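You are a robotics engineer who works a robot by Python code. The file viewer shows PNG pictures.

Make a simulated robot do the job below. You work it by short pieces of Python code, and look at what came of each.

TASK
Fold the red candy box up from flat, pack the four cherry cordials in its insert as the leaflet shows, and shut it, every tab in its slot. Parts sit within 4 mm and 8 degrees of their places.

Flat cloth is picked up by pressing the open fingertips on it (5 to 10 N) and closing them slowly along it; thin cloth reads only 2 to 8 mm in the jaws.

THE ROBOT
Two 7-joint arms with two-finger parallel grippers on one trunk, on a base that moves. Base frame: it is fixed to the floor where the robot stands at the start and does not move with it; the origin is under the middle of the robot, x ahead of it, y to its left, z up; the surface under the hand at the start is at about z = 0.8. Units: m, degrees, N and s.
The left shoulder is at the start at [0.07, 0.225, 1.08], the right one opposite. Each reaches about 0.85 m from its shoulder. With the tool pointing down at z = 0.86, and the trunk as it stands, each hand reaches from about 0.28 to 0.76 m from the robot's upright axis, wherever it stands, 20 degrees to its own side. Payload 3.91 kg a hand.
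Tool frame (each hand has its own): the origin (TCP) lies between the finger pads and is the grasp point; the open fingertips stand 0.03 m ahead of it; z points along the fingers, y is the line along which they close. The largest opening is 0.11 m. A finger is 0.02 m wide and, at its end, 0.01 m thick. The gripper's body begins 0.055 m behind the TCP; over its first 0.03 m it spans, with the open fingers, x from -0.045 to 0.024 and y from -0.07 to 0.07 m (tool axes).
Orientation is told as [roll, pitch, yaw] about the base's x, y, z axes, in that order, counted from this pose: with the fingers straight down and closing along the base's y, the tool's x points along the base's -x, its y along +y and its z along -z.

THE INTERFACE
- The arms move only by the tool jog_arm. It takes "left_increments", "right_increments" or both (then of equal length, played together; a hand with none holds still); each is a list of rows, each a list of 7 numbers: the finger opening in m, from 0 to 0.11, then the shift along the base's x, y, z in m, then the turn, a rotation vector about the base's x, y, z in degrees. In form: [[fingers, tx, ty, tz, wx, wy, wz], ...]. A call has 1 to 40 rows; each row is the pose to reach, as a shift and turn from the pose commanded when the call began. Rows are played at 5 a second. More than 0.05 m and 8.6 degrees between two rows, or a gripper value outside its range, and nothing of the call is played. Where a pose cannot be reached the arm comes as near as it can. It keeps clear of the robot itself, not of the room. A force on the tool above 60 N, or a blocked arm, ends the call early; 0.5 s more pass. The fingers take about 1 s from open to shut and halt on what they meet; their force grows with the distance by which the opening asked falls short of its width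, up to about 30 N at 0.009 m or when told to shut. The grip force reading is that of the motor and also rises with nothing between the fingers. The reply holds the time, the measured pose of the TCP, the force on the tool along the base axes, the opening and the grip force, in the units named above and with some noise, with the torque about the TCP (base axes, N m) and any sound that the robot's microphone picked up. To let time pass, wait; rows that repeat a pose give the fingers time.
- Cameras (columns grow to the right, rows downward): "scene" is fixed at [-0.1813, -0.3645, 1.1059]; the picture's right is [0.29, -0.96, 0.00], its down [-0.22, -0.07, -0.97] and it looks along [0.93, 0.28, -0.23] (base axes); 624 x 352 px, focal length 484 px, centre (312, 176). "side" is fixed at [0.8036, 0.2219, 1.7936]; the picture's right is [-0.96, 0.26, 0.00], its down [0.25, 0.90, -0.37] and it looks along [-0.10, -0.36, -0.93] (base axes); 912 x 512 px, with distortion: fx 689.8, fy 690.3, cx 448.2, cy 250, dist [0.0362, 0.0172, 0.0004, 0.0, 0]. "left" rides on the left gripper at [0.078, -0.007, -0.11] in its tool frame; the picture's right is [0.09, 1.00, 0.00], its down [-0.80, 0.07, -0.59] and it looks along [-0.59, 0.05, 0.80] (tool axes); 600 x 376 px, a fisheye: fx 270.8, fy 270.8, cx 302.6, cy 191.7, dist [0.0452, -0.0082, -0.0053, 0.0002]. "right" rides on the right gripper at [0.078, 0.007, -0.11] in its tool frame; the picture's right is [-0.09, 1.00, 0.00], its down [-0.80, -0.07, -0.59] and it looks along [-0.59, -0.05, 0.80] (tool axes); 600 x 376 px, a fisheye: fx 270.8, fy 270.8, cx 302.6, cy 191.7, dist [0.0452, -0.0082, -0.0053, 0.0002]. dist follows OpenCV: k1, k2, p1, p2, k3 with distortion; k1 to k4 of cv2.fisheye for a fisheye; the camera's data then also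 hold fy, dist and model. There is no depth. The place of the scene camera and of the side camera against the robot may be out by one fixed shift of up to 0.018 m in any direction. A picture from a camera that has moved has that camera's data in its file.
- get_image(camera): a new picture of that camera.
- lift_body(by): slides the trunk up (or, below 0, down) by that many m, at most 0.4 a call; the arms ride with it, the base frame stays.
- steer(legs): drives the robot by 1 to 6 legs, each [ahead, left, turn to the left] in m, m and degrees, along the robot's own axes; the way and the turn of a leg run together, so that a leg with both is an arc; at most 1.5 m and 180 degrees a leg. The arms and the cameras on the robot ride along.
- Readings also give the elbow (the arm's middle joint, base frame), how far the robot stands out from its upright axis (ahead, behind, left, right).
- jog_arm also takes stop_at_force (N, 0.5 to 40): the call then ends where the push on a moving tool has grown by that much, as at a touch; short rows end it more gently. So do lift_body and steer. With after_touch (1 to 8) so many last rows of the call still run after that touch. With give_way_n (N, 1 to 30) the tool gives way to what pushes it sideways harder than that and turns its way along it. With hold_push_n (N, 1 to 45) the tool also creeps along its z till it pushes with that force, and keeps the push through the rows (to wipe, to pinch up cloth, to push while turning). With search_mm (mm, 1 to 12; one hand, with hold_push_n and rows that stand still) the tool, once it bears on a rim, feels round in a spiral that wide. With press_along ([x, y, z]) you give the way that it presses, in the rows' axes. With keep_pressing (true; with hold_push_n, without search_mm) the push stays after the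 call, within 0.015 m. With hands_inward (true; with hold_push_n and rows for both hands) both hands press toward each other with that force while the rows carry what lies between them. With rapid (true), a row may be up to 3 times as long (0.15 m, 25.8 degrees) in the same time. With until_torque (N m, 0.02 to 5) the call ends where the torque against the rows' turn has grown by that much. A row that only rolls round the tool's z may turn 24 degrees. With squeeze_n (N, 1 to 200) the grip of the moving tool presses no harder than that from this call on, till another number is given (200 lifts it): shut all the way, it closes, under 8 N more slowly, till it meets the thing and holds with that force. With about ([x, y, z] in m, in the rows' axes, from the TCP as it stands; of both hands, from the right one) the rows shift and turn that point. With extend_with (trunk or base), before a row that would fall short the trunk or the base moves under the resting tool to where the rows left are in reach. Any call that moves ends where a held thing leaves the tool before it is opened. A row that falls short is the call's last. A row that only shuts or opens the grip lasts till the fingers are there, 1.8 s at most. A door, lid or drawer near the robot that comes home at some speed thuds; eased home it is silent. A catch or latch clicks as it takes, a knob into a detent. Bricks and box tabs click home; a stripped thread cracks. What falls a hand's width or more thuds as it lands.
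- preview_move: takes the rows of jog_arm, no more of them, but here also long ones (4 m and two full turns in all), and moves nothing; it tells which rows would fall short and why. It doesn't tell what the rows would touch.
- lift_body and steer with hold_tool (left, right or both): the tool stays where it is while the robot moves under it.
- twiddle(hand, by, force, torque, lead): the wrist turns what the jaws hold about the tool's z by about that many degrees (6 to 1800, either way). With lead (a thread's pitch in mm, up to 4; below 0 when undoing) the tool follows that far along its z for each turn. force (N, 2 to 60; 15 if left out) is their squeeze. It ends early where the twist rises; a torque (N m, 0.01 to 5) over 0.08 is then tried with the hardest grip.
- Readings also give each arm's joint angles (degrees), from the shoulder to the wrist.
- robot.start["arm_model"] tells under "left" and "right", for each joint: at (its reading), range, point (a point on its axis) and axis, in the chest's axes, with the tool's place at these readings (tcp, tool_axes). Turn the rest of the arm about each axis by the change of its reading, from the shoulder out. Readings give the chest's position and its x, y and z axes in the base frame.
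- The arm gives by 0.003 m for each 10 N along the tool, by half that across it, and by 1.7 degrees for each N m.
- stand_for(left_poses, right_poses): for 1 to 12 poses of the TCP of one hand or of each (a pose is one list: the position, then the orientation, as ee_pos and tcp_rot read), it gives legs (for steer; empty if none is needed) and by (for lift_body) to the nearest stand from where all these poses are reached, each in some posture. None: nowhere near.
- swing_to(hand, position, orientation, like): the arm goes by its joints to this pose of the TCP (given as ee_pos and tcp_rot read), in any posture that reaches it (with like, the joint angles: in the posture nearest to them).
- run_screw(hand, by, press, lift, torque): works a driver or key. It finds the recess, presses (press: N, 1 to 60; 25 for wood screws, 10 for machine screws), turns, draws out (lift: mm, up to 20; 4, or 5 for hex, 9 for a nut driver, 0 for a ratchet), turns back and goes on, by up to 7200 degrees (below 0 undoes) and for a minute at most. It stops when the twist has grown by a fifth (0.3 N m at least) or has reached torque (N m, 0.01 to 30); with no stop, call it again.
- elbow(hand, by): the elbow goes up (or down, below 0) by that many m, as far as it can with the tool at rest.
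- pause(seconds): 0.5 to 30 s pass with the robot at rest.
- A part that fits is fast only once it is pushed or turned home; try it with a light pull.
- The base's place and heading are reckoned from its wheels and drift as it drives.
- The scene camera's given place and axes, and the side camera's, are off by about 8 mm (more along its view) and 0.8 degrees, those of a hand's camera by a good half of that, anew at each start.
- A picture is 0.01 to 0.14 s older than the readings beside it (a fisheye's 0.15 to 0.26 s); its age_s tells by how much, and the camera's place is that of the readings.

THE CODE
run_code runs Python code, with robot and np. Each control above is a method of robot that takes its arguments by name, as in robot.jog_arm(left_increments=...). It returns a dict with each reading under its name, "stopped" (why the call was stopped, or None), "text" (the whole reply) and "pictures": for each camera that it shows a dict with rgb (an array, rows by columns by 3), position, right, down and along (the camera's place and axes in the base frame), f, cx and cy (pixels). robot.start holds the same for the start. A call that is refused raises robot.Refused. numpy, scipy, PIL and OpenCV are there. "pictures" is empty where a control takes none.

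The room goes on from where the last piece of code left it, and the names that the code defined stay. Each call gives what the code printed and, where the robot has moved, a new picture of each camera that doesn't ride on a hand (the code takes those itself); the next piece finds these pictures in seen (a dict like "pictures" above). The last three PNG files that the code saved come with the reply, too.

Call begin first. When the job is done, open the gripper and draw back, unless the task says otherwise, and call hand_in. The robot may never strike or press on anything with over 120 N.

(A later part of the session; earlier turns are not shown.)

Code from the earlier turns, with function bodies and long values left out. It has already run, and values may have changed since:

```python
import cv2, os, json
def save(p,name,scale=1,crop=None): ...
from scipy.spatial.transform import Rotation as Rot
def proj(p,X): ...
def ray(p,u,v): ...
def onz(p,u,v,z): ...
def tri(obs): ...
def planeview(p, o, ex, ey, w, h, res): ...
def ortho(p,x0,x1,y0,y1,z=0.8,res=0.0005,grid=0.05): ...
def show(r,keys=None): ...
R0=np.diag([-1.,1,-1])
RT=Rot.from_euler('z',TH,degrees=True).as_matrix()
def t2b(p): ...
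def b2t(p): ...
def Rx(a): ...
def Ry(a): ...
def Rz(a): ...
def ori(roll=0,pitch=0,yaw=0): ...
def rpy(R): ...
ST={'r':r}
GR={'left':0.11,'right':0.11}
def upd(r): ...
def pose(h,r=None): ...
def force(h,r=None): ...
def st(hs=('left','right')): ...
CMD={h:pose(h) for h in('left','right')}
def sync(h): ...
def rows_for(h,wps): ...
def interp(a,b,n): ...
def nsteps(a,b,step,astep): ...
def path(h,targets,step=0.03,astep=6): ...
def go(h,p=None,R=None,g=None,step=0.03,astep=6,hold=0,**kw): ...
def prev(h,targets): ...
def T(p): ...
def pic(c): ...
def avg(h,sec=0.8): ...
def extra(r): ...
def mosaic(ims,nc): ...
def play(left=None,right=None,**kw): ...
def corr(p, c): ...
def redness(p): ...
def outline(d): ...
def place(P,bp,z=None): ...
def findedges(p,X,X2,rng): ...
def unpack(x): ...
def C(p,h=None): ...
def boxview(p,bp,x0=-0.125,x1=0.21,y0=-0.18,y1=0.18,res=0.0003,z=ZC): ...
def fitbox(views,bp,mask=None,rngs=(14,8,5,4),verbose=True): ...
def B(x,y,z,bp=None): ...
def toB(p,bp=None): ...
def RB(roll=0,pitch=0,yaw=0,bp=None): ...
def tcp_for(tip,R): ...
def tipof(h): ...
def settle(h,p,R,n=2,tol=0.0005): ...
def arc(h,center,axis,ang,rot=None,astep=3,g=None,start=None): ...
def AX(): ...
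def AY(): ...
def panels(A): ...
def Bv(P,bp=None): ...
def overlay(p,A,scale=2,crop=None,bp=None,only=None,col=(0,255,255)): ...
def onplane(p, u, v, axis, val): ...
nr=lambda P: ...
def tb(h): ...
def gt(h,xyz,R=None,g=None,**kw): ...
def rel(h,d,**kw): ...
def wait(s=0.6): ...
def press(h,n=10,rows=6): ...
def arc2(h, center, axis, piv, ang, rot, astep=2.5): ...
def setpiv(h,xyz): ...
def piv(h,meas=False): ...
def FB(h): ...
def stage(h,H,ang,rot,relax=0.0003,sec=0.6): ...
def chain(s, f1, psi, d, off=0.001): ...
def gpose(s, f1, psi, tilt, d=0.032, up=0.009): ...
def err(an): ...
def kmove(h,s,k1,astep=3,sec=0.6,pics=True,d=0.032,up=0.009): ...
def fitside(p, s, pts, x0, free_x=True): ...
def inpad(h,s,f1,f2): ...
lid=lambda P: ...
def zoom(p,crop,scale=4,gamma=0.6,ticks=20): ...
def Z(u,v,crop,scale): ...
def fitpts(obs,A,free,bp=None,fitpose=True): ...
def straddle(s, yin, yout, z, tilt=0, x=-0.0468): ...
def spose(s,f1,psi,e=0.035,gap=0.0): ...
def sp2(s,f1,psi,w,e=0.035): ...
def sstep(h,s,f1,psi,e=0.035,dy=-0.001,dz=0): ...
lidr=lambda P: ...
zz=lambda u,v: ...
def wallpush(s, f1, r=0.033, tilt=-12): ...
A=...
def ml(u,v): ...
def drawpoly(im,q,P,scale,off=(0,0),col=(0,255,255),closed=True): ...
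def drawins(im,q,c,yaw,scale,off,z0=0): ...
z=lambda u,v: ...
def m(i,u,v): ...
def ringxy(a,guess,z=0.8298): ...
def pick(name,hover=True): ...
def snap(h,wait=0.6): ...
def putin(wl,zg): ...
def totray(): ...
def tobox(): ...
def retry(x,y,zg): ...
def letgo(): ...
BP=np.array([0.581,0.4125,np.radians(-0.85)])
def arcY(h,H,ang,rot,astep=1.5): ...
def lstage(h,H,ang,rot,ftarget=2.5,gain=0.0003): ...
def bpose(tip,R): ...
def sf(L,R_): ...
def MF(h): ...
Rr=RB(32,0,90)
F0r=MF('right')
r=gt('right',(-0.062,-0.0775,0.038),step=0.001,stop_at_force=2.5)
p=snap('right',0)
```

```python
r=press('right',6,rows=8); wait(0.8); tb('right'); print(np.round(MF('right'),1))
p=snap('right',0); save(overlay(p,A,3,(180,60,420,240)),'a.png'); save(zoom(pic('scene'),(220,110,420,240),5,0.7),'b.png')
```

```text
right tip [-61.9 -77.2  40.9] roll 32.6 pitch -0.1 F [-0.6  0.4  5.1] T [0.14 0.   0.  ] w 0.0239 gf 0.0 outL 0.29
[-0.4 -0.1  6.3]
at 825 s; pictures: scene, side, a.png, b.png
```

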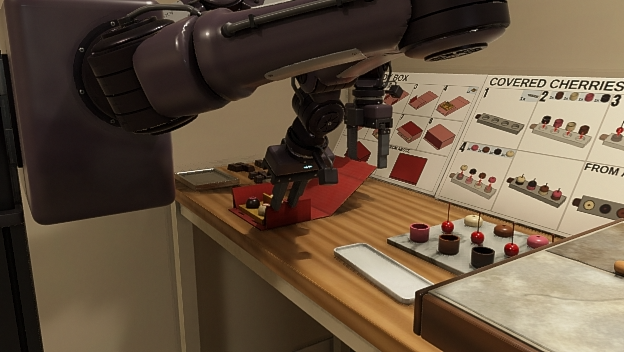

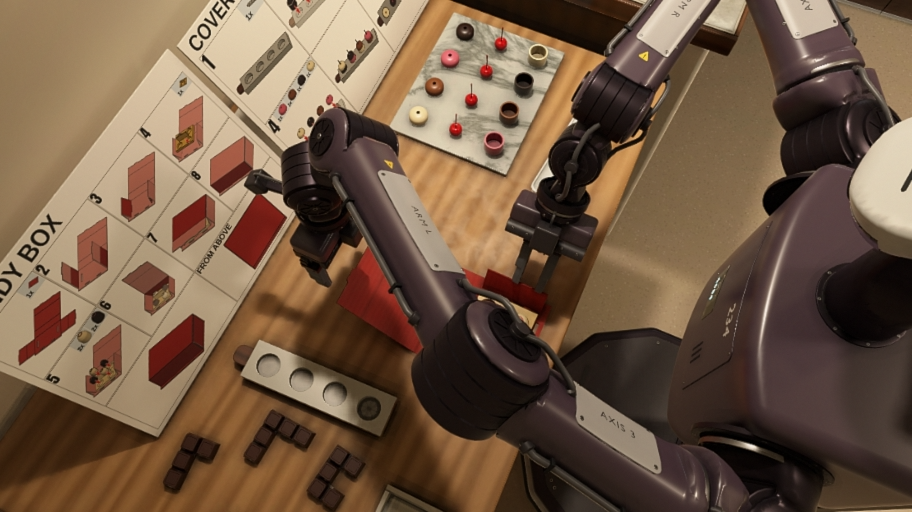

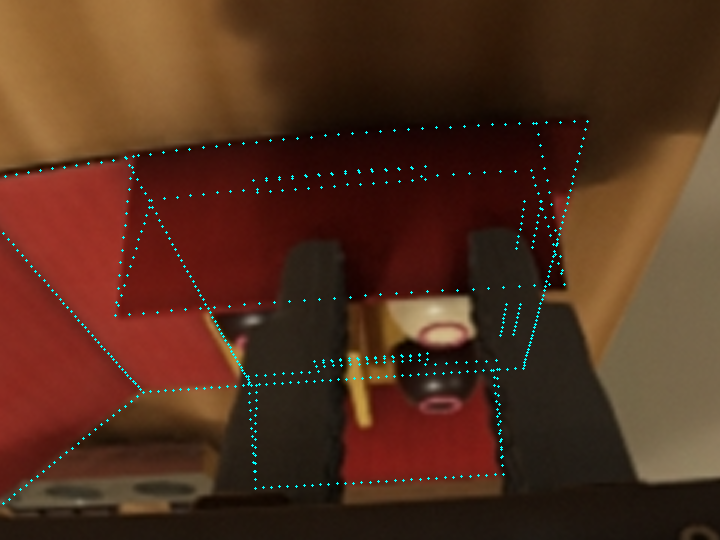

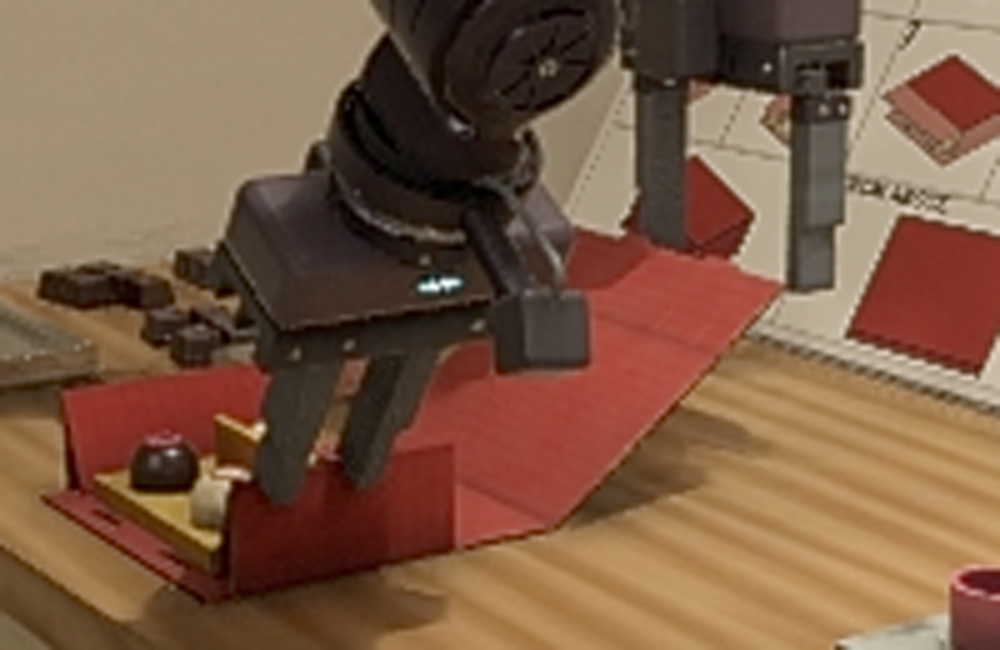

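```python
r=press('right',11,rows=8); wait(0.5); tb('right')
gt('left',(0.174,0,0.062),step=0.01)
ims=[]
for tgt in [(0.137,0,0.088),(0.102,0,0.108),(0.070,0,0.115)]:
    r=gt('left',tgt,step=0.004); wait(0.8); tb('left'); print('   L',np.round(MF('left'),1),'R',np.round(MF('right'),1))
    p=snap('right',0); ims.append(p['rgb'])
    if r.get('stopped') or r['short'] or np.linalg.norm(MF('left'))>6: break
ims.append(cv2.resize(zoom(pic('scene'),(220,100,420,225),3,0.8),(600,376)))
save(mosaic(ims,2),'a.png'); tb('right')
```

```text
right tip [-61.9 -77.3  40.8] roll 32.8 pitch -0.1 F [-1.3 -0.  10.2] T [0.18 0.07 0.08] w 0.0239 gf 0.0 outL 0.29
left tip [137.1   0.7  90.1] roll -0.0 pitch 0.2 F [ 3.9 -0.6  3.7] T [ 0.13  0.03 -0.04] w 0.0923 gf 0.7 outL 0.331
   L [3.8 0.8 4.7] R [-1.2 -1.4 10.8]
right tip [-61.9 -77.3  40.8] roll 32.7 pitch -0.1 F [-0.4 -1.2 10.2] T [0.17 0.12 0.01] w 0.0239 gf 0.0 outL 0.331
at 832 s; pictures: scene, side, a.png
```

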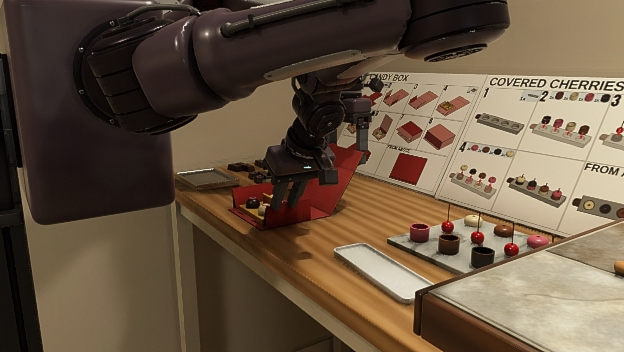

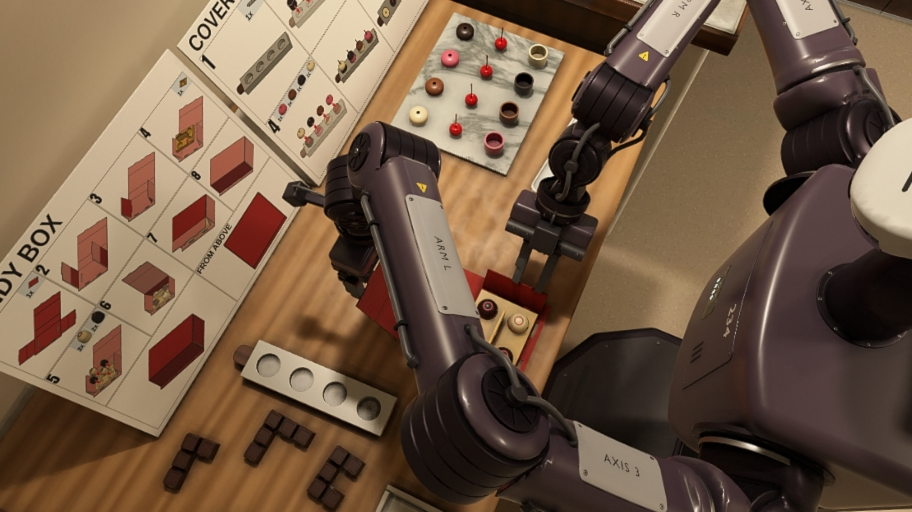

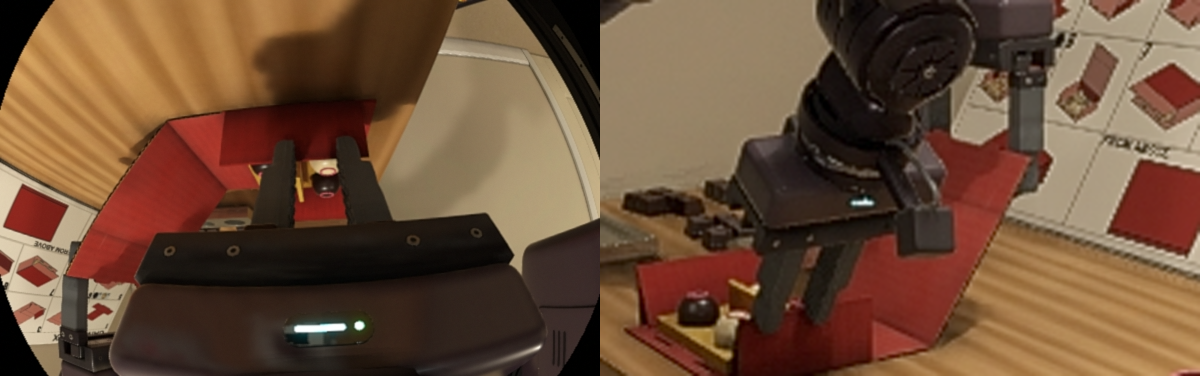

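```python
pl=snap('left',0)
r=rel('left',[0,0,0.005],step=0.002); wait(0.8); tb('left'); print('   L',np.round(MF('left'),1),'R',np.round(MF('right'),1))
p=snap('right',0); A.update(b=0,t=54,f=2); save(overlay(p,A,3,(20,80,420,340)),'a.png'); save(mosaic([pl,snap('left',0)],2),'b.png',1.3)
```

```text
left tip [136.1  -0.3  92. ] roll -0.2 pitch 0.2 F [0.6 0.7 0.1] T [-0.03  0.02  0.03] w 0.0921 gf 0.2 outL 0.332
   L [ 0.3  0.4 -0. ] R [-1.  -1.4 10.4]
at 834 s; pictures: scene, side, a.png, b.png
```

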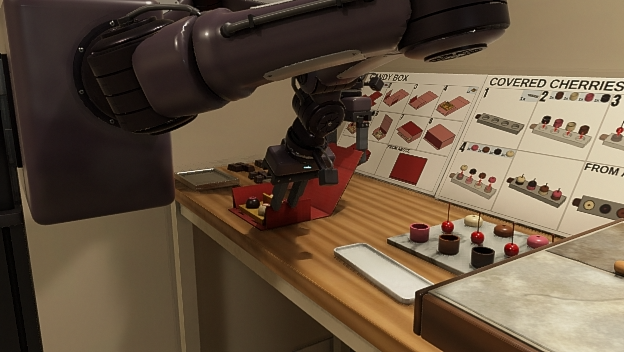

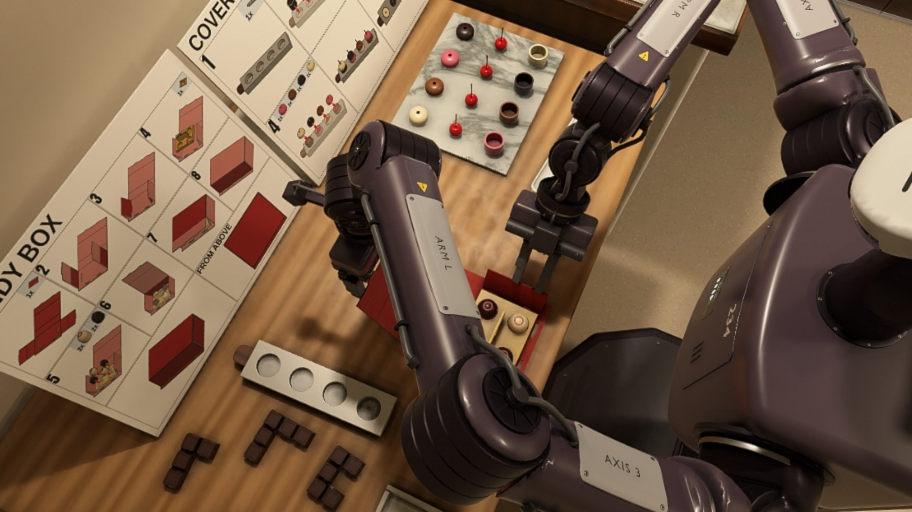

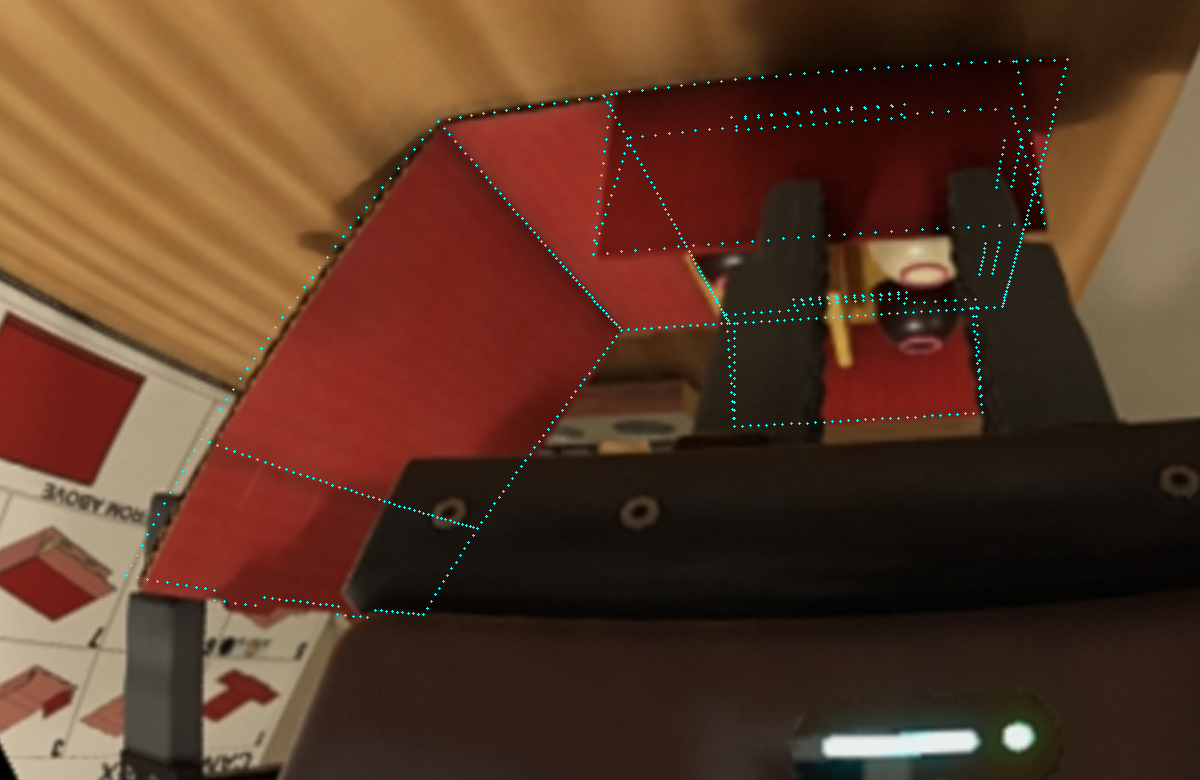

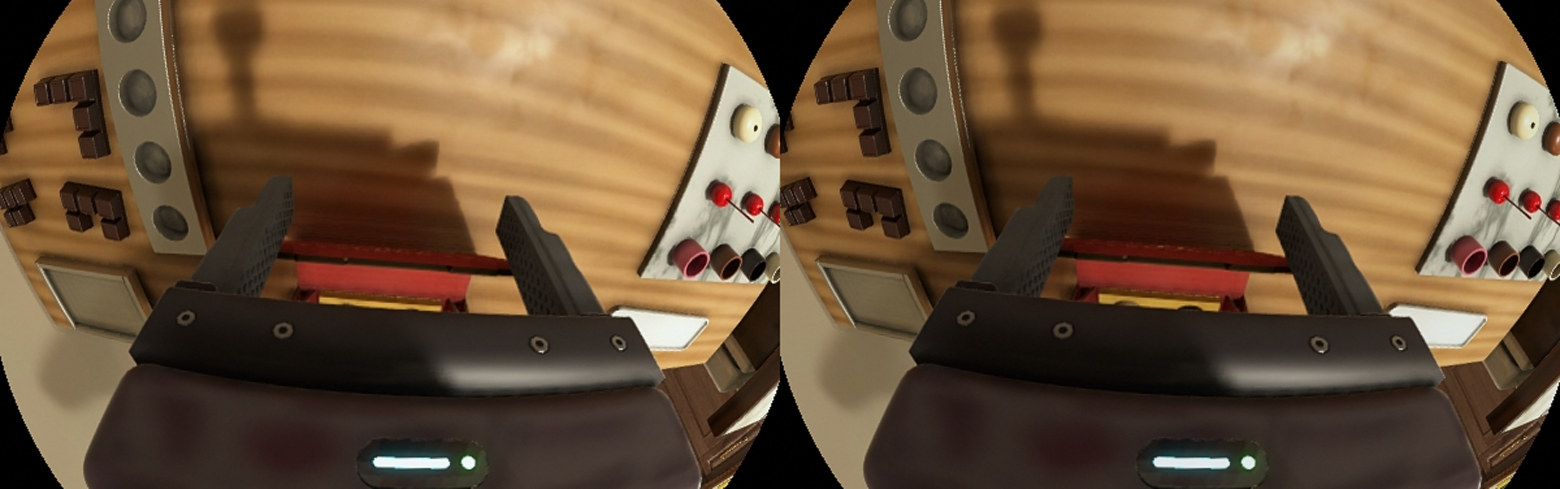

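```python
Hb=B(0.002,0,0.001); setpiv('left',(0.125,0,0.117))
ims=[]
for k in range(3):
    r=play(left=arcY('left',Hb,13,0)); wait(0.8); tb('left'); print('   L',np.round(MF('left'),1),'R',np.round(MF('right'),1))
    p=snap('right',0); A.update(b=13*(k+1),t=56,f=2); ims.append(overlay(p,A,1))
    if r.get('stopped') or r['short'] or np.linalg.norm(MF('left'))>5: break
ims.append(cv2.resize(zoom(pic('scene'),(220,100,420,225),3,0.8),(600,376)))
save(mosaic(ims,2),'a.png'); tb('right')
```

```text
left tip [106.5  -0.3 116.6] roll -0.2 pitch 0.3 F [0.6 0.1 0.7] T [-0.03 -0.04  0.  ] w 0.0921 gf 0.1 outL 0.348
   L [ 0.7  0.1 -0. ] R [-0.9 -1.1 10.3]
left tip [7.23e+01 1.00e-01 1.34e+02] roll -0.1 pitch 0.2 F [0.7 0.4 0. ] T [ 0.02 -0.02 -0.01] w 0.0921 gf 0.0 outL 0.361
   L [ 0.9 -0.   0.2] R [-0.7 -1.5 10.4]
left tip [ 36.2   0.6 144.1] roll -0.1 pitch 0.2 F [ 1.3 -0.1  1. ] T [ 0.02 -0.04  0.06] w 0.0921 gf 0.0 outL 0.375
   L [0.4 0.2 0.2] R [-1.4 -1.9 11.2]
right tip [-61.6 -77.2  40.6] roll 32.8 pitch -0.0 F [-1.4 -1.6 10.8] T [0.14 0.03 0.08] w 0.0239 gf 0.0 outL 0.375
at 843 s; pictures: scene, side, a.png
```

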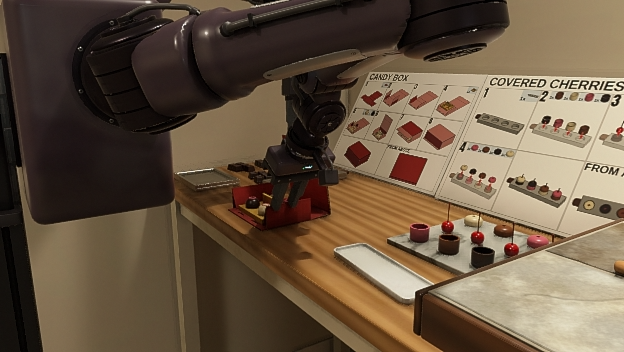

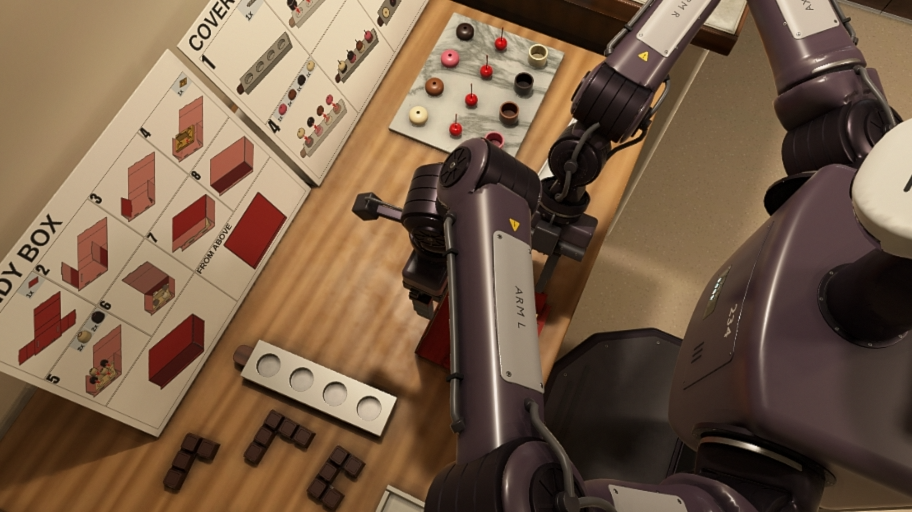

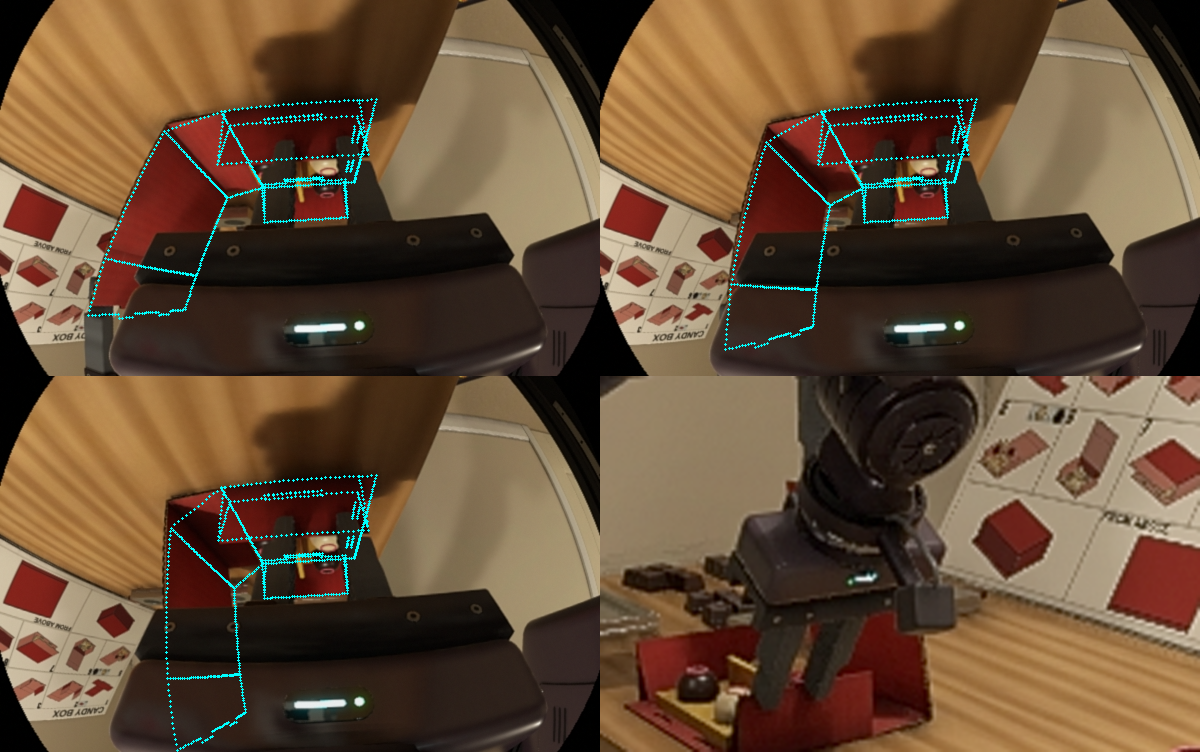

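```python
p_a=snap('right',0)
w=path('left',[(tcp_for(B(*t),CMD['left'][1]),) for t in [(0.042,0,0.130),(0.07,0,0.125),(0.115,0,0.115)]],step=0.005)
r=play(left=w); wait(1.0); tb('left'); tb('right')
p=snap('right',0); A.update(b=0,t=72,f=0); pl=snap('left',0)
save(mosaic([overlay(p_a,dict(A,b=5,t=88),2),overlay(p,A,2)],1),'a.png'); save(overlay(pl,A,2),'b.png')
```

```text
left tip [114.5   0.4 114.7] roll -0.1 pitch 0.3 F [-0.1  0.2 -0.1] T [ 0.03 -0.02  0.01] w 0.0921 gf 0.1 outL 0.34
right tip [-61.5 -77.   40.5] roll 32.8 pitch -0.0 F [-0.9 -2.1 12. ] T [ 0.18  0.08 -0.03] w 0.0239 gf 0.1 outL 0.34
at 848 s; pictures: scene, side, a.png, b.png
```

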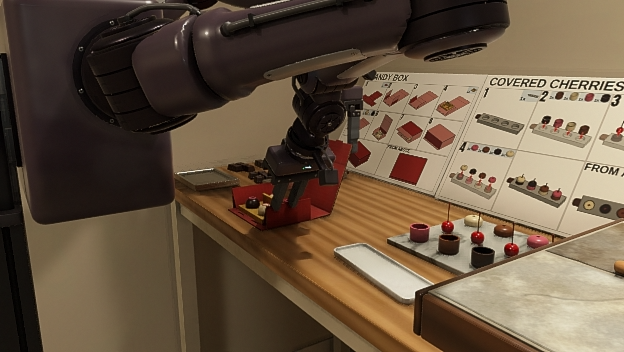

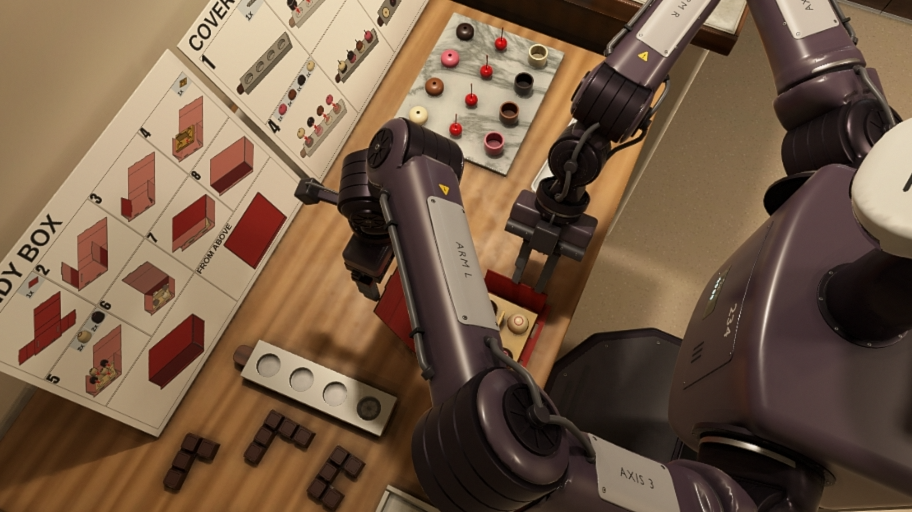

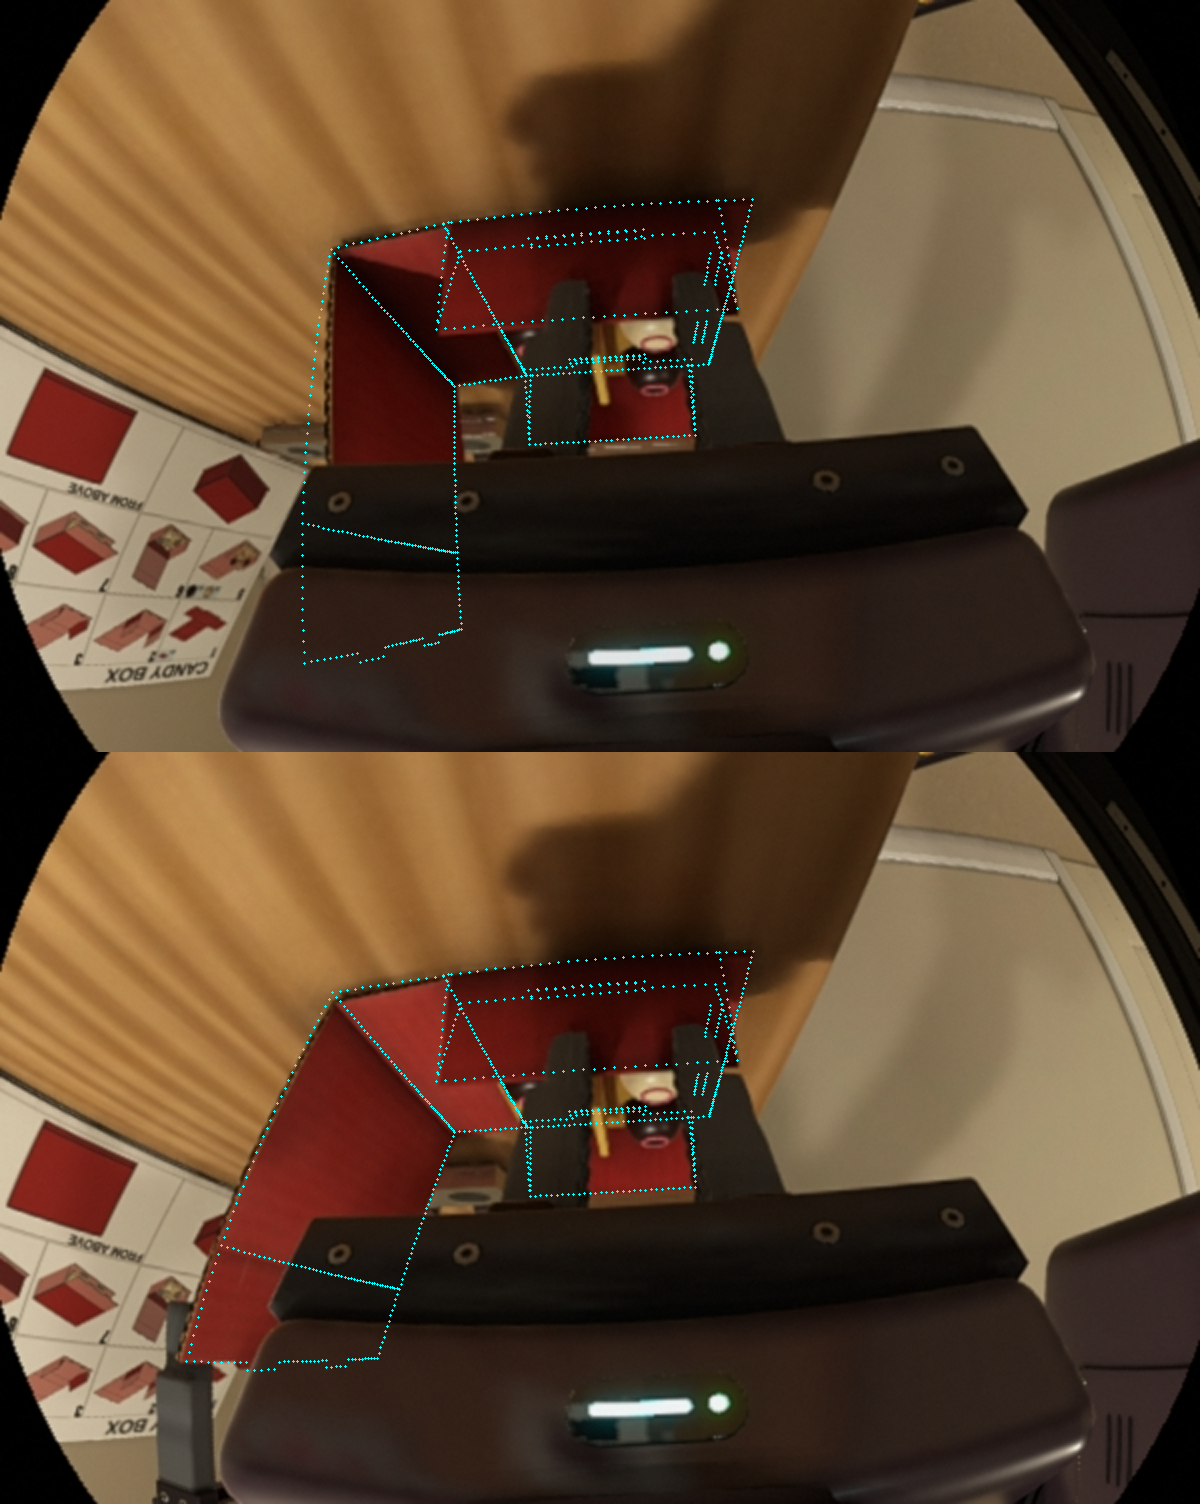

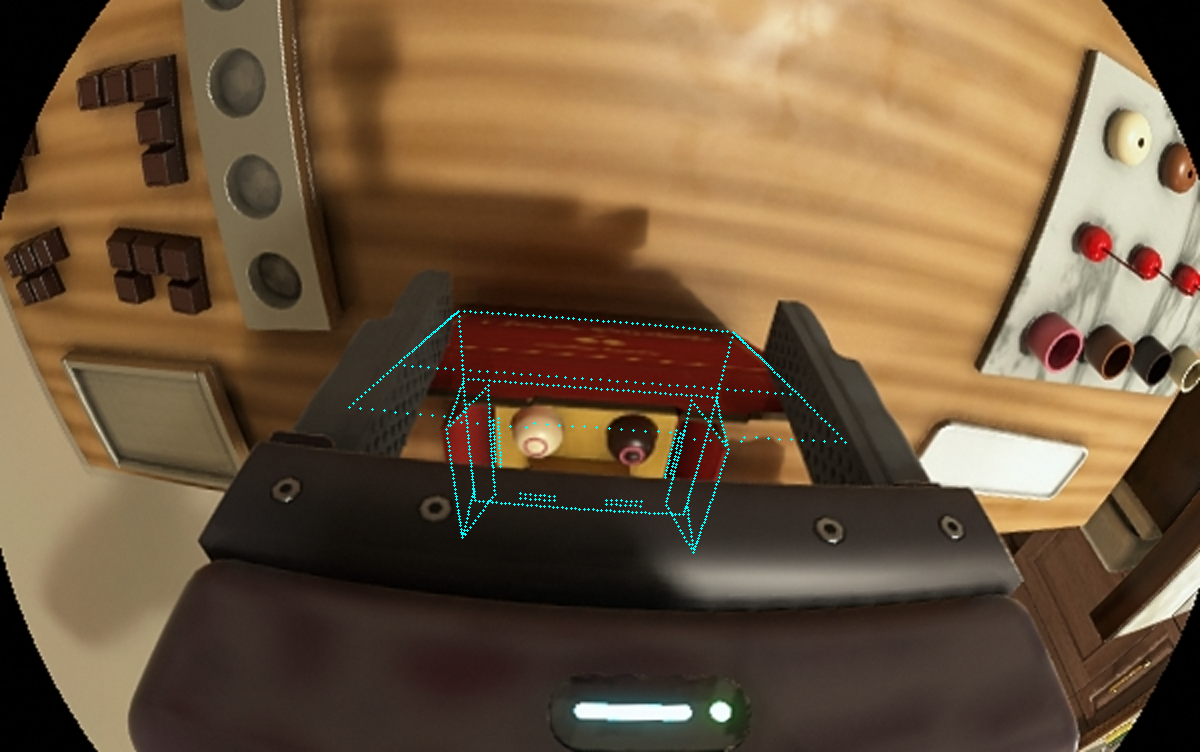

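```python
def chain(b,t,f,r=0.037,y=0.0):
    # point on the flap r from crease f, and the flap's direction (deg)
    h=np.array([0.002,y,0.001]); a=0
    for ang,l in((b,0.045),(t,0.099),(f,r)):
        a+=ang; h=h+l*np.array([np.cos(np.radians(a)),0,np.sin(np.radians(a))])
    return h,a
def flap_pose(b,t,f,r=0.037,y=0.0):
    h,a=chain(b,t,f,r,y); return B(*h),RB(0,90-a,-90)
P1,R1=flap_pose(0,69,0,0.092)
prev('left',[(tcp_for(B(0.125,0,0.17),CMD['left'][1]),),(P1,R1),flap_pose(0,69,0),flap_pose(30,66,0),flap_pose(65,52,-5)])
gt('left',(0.128,0,0.125),step=0.02); gt('left',(0.128,0,0.165),step=0.02)
r=go('left',P1,R1,0.03); settle('left',P1,R1); tb('left')
pl=snap('left'); A.update(b=0,t=69,f=0); save(overlay(pl,A,2),'a.png'); st('left')
```

```text
preview: left hand would fall short: row 2 (row 2: joint 3, 5 at its end (1 is at the shoulder); short by 0.005 m and 26.0 degrees; another posture of the arm reaches the last pose; with extend_with the robot looks for a place from which the rows are in reach)
  >> left hand out of reach, approached as far as the arm can: row 12 (row 12: joint 3, 5 at its end (1 is at the shoulder); short by 0.002 m and 3.0 degrees)
  >> left hand out of reach, approached as far as the arm can: row 2 (row 2: joint 3, 5 at its end (1 is at the shoulder); short by 0.002 m and 5.0 degrees)
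  >> left hand out of reach, approached as far as the arm can: row 2 (row 2: joint 3, 5 at its end (1 is at the shoulder); short by 0.003 m and 5.0 degrees)
left tip [103.6   3.7 152.5] roll 2.5 pitch 16.7 F [1.2 0.5 0.1] T [-0.02 -0.01 -0.01] w 0.0303 gf 0.2 outL 0.288
left p [0.6931 0.4129 0.9815] rpy [ -16.8   -1.9 -106.2] F [-0.4 -0.5  0.2] T [ 0.03 -0.01 -0.01] w 0.0303 gf 0.0 elb [0.48 0.51 1.26] q [129, -10, -144, 58, -85, 76, 24]
at 857 s; pictures: scene, side, a.png
```

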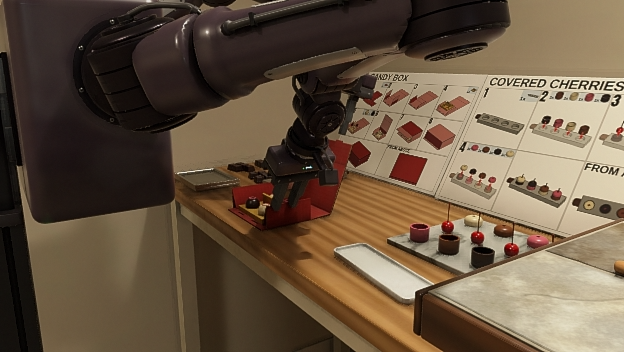

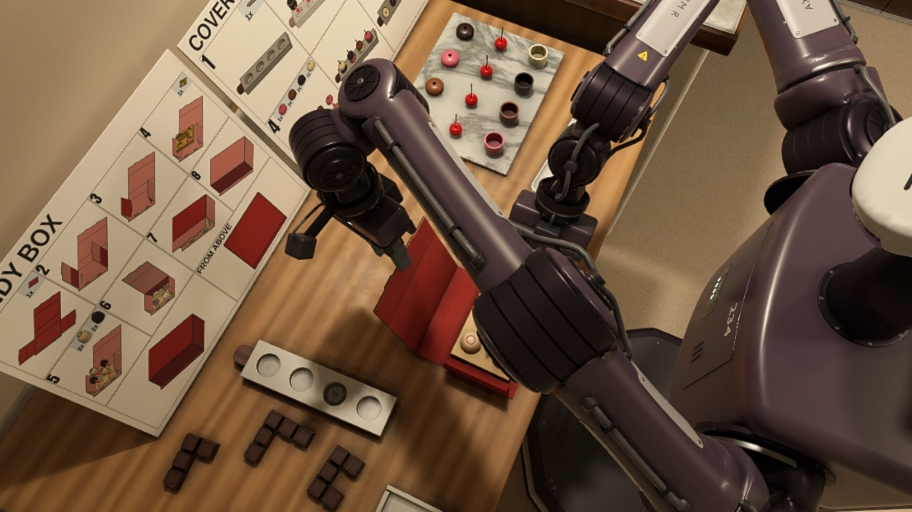

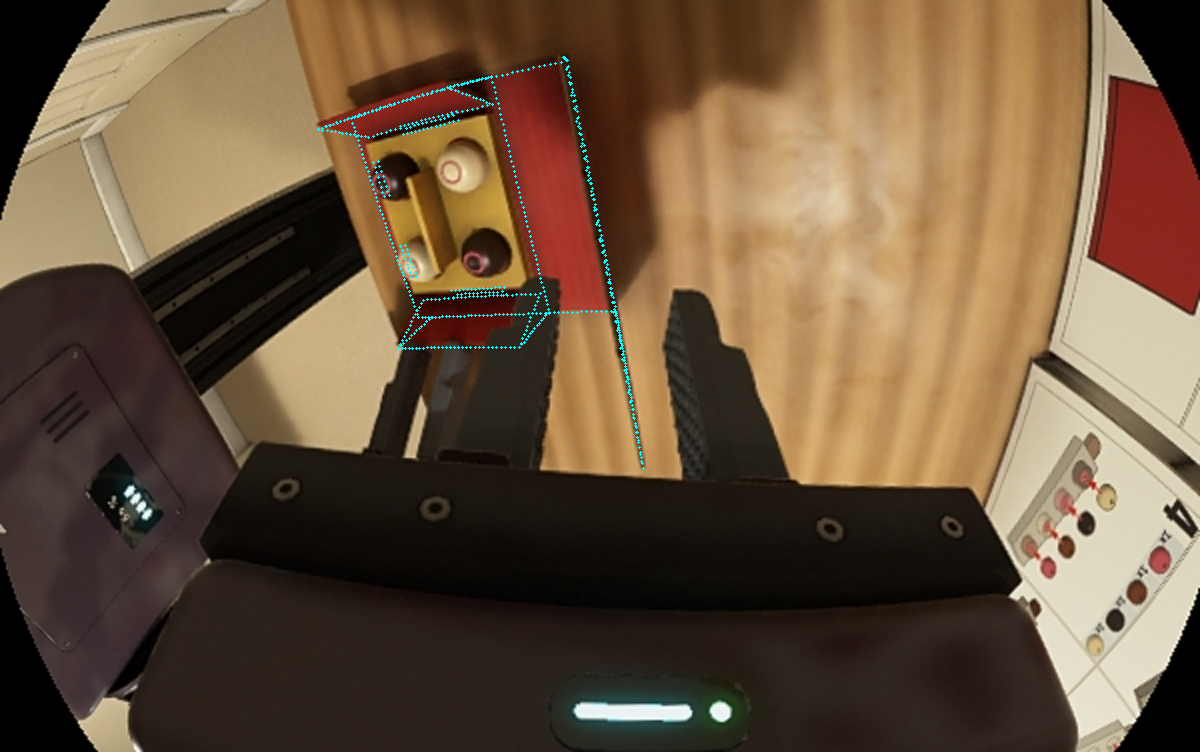

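```python
am=robot.start['arm_model']['left']; print([j['range'] for j in am['joints']] if 'joints' in am else am)
sync('left')
for t0 in(80,85,90):
    print(t0); prev('left',[flap_pose(0,t0,0,0.09),flap_pose(0,t0,0),flap_pose(30,70,0),flap_pose(65,52,-5)])
print('corner'); prev('left',[flap_pose(0,90,0,0.09),(tcp_for(B(-0.02,0,0.10),RB(0,12,-90)),RB(0,12,-90)),(tcp_for(B(-0.035,0,0.04),RB(0,12,-90)),RB(0,12,-90))])
```

```text
{'at': [146.63, 36.62, -127.6, 101.77, -83.79, 41.8, 142.47], 'range': [[-66.0, 170.0], [-23.0, 147.0], [-147.0, 147.0], [2.0, 144.0], [-84.0, 84.0], [-115.0, 115.0], [-172.0, 172.0]], 'point': [[0.0661, 0.1549, 0.0004], [0.0661, 0.2249, 0.0005], [0.1056, 0.2786, 0.0609], [0.2132, 0.3911, 0.2033], [0.414, 0.1881, 0.1949], [0.454, 0.2185, 0.1392], [0.4544, 0.2186, 0.0842]], 'axis': [[0.0, -1.0, -0.0001], [-0.8371, -0.0001, 0.547], [-0.4391, -0.5964, -0.672], [0.4642, 0.4898, -0.738], [-0.5867, -0.4541, -0.6705], [-0.6094, 0.7929, -0.0038], [-0.0064, -0.0002, 1.0]], 'slides': [False, False, False, False, False, False, False], 'tcp': [0.4553, 0.2186, -0.0508], 'tool_axes': [[-1.0, -0.0003, -0.0064], [-0.0003, 1.0, 0.0002], [0.0064, 0.0002, -1.0]]}
80
preview: every row is in reach
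85
preview: every row is in reach
90
preview: every row is in reach
corner
preview: every row is in reach
at 857 s; pictures: scene, side
```

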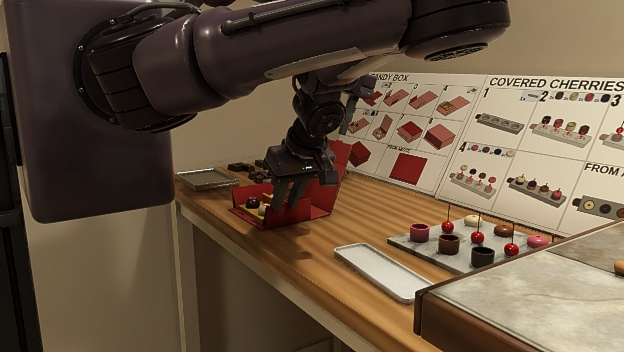

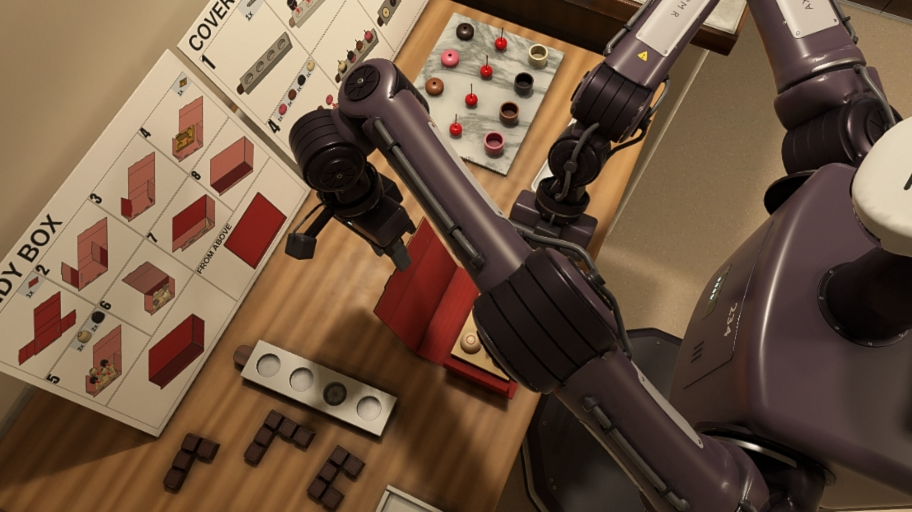

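```python
Pg,Rg=flap_pose(0,85,0)
w=path('left',[(B(0.095,0,0.185),Rg,0.05),(B(0.090,0,0.137),Rg,0.05)],step=0.01,astep=4)
r=play(left=w); wait(0.6); tb('left')
pl=snap('left',0); ims=[overlay(pl,A,1)]
r=go('left',Pg,Rg,0.05,step=0.005); settle('left',Pg,Rg); tb('left')
pl=snap('left'); ims.append(overlay(pl,dict(A,t=76),1)); save(mosaic(ims,2),'a.png',1.5); st('left')
```

```text
left tip [ 86.9  -1.6 106.2] roll -0.2 pitch 5.1 F [ 0.5 -0.1  0.5] T [-0.   -0.01  0.  ] w 0.0502 gf 0.2 outL 0.339
left tip [ 57.2   0.5 104.2] roll 0.2 pitch 4.9 F [-1.  -0.1  0.4] T [-0.02 -0.03 -0.01] w 0.0502 gf 0.1 outL 0.356
left p [0.6406 0.4121 0.9346] rpy [ -4.9   0.2 -90.8] F [0.2 0.1 0.2] T [ 0.    0.   -0.02] w 0.0502 gf 0.1 elb [0.47 0.64 1.26] q [130, 15, -121, 95, -69, 41, 75]
at 865 s; pictures: scene, side, a.png
```

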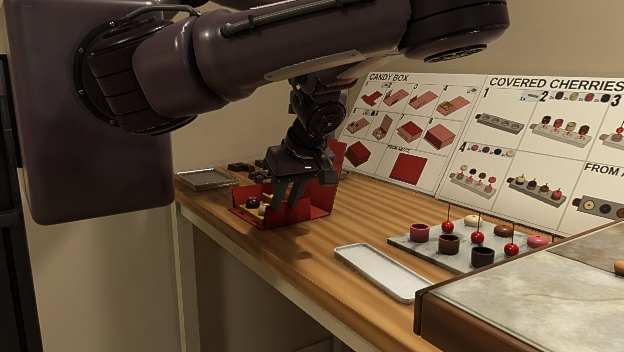

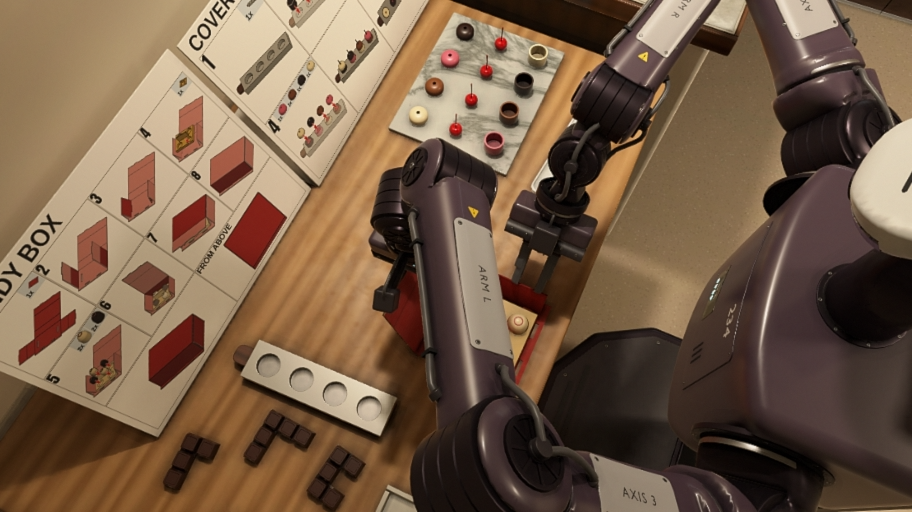

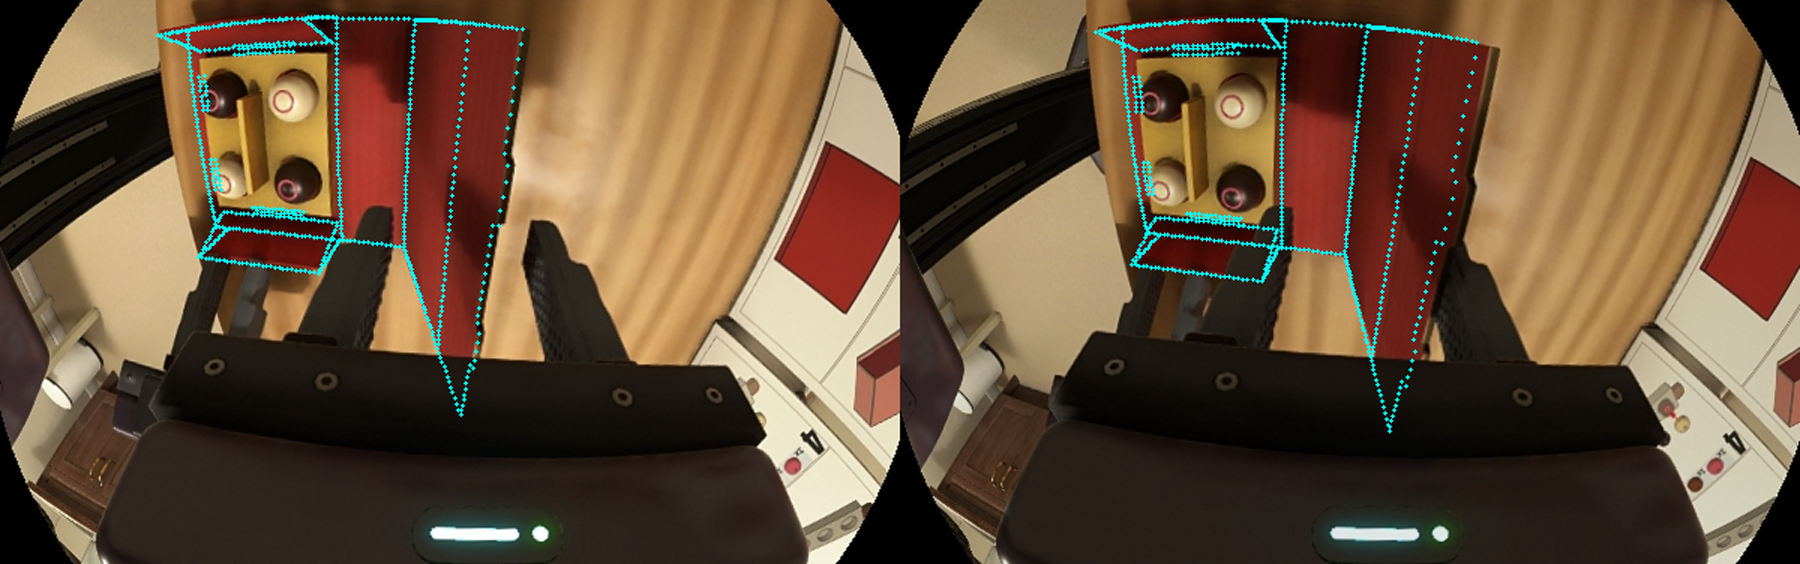

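```python
r=go('left',None,None,0.02,hold=3); r=go('left',None,None,0.0,hold=5,squeeze_n=12); wait(0.6); tb('left'); print(np.round(MF('left'),1))
STATE=[0,85,0]
def foldto(b,t,f,r=0.037,astep=2.0):
    global STATE
    s0=np.array(STATE,float); s1=np.array([b,t,f],float); d=s1-s0
    n=max(1,int(np.ceil(max(np.abs(d).max(),abs(d.sum()))/astep)))
    w=[flap_pose(*(s0+d*k/n),r)+(GR['left'],) for k in range(1,n+1)]
    rr=play(left=w); STATE=[b,t,f]; wait(0.8); tb('left'); print('   L',np.round(MF('left'),1),'R',np.round(MF('right'),1)); return rr
ims=[]
for s in[(10,86,0),(25,80,0)]:
    r=foldto(*s); A.update(b=s[0],t=s[1],f=s[2]); ims+= [overlay(snap('right',0),A,1),overlay(snap('left',0),A,1)]
    if r.get('stopped') or r['short'] or np.linalg.norm(MF('left'))>6: break
save(mosaic(ims,2),'a.png',1.3)
```

```text
left tip [ 56.1   0.2 106.2] roll -0.1 pitch 5.0 F [-0.1 -0.8  1.3] T [-0.05 -0.03  0.01] w 0.0027 gf 12.8 outL 0.357
[ 0.4 -0.   1.4]
left tip [ 36.1   0.6 113.7] roll 0.0 pitch -5.8 F [ 0.3  0.4 -2.4] T [ 0.17 -0.01  0.02] w 0.0028 gf 12.4 outL 0.385
   L [ 0.7  0.2 -2.5] R [-0.1 -1.6 10.3]
left tip [ 15.1   0.7 122.2] roll -0.1 pitch -15.0 F [ 1.   0.5 -3.4] T [ 0.25 -0.05  0.11] w 0.0028 gf 12.2 outL 0.401
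   L [ 1.3  0.4 -3.5] R [-1.2 -1.5 11.1]
at 877 s; pictures: scene, side, a.png
```

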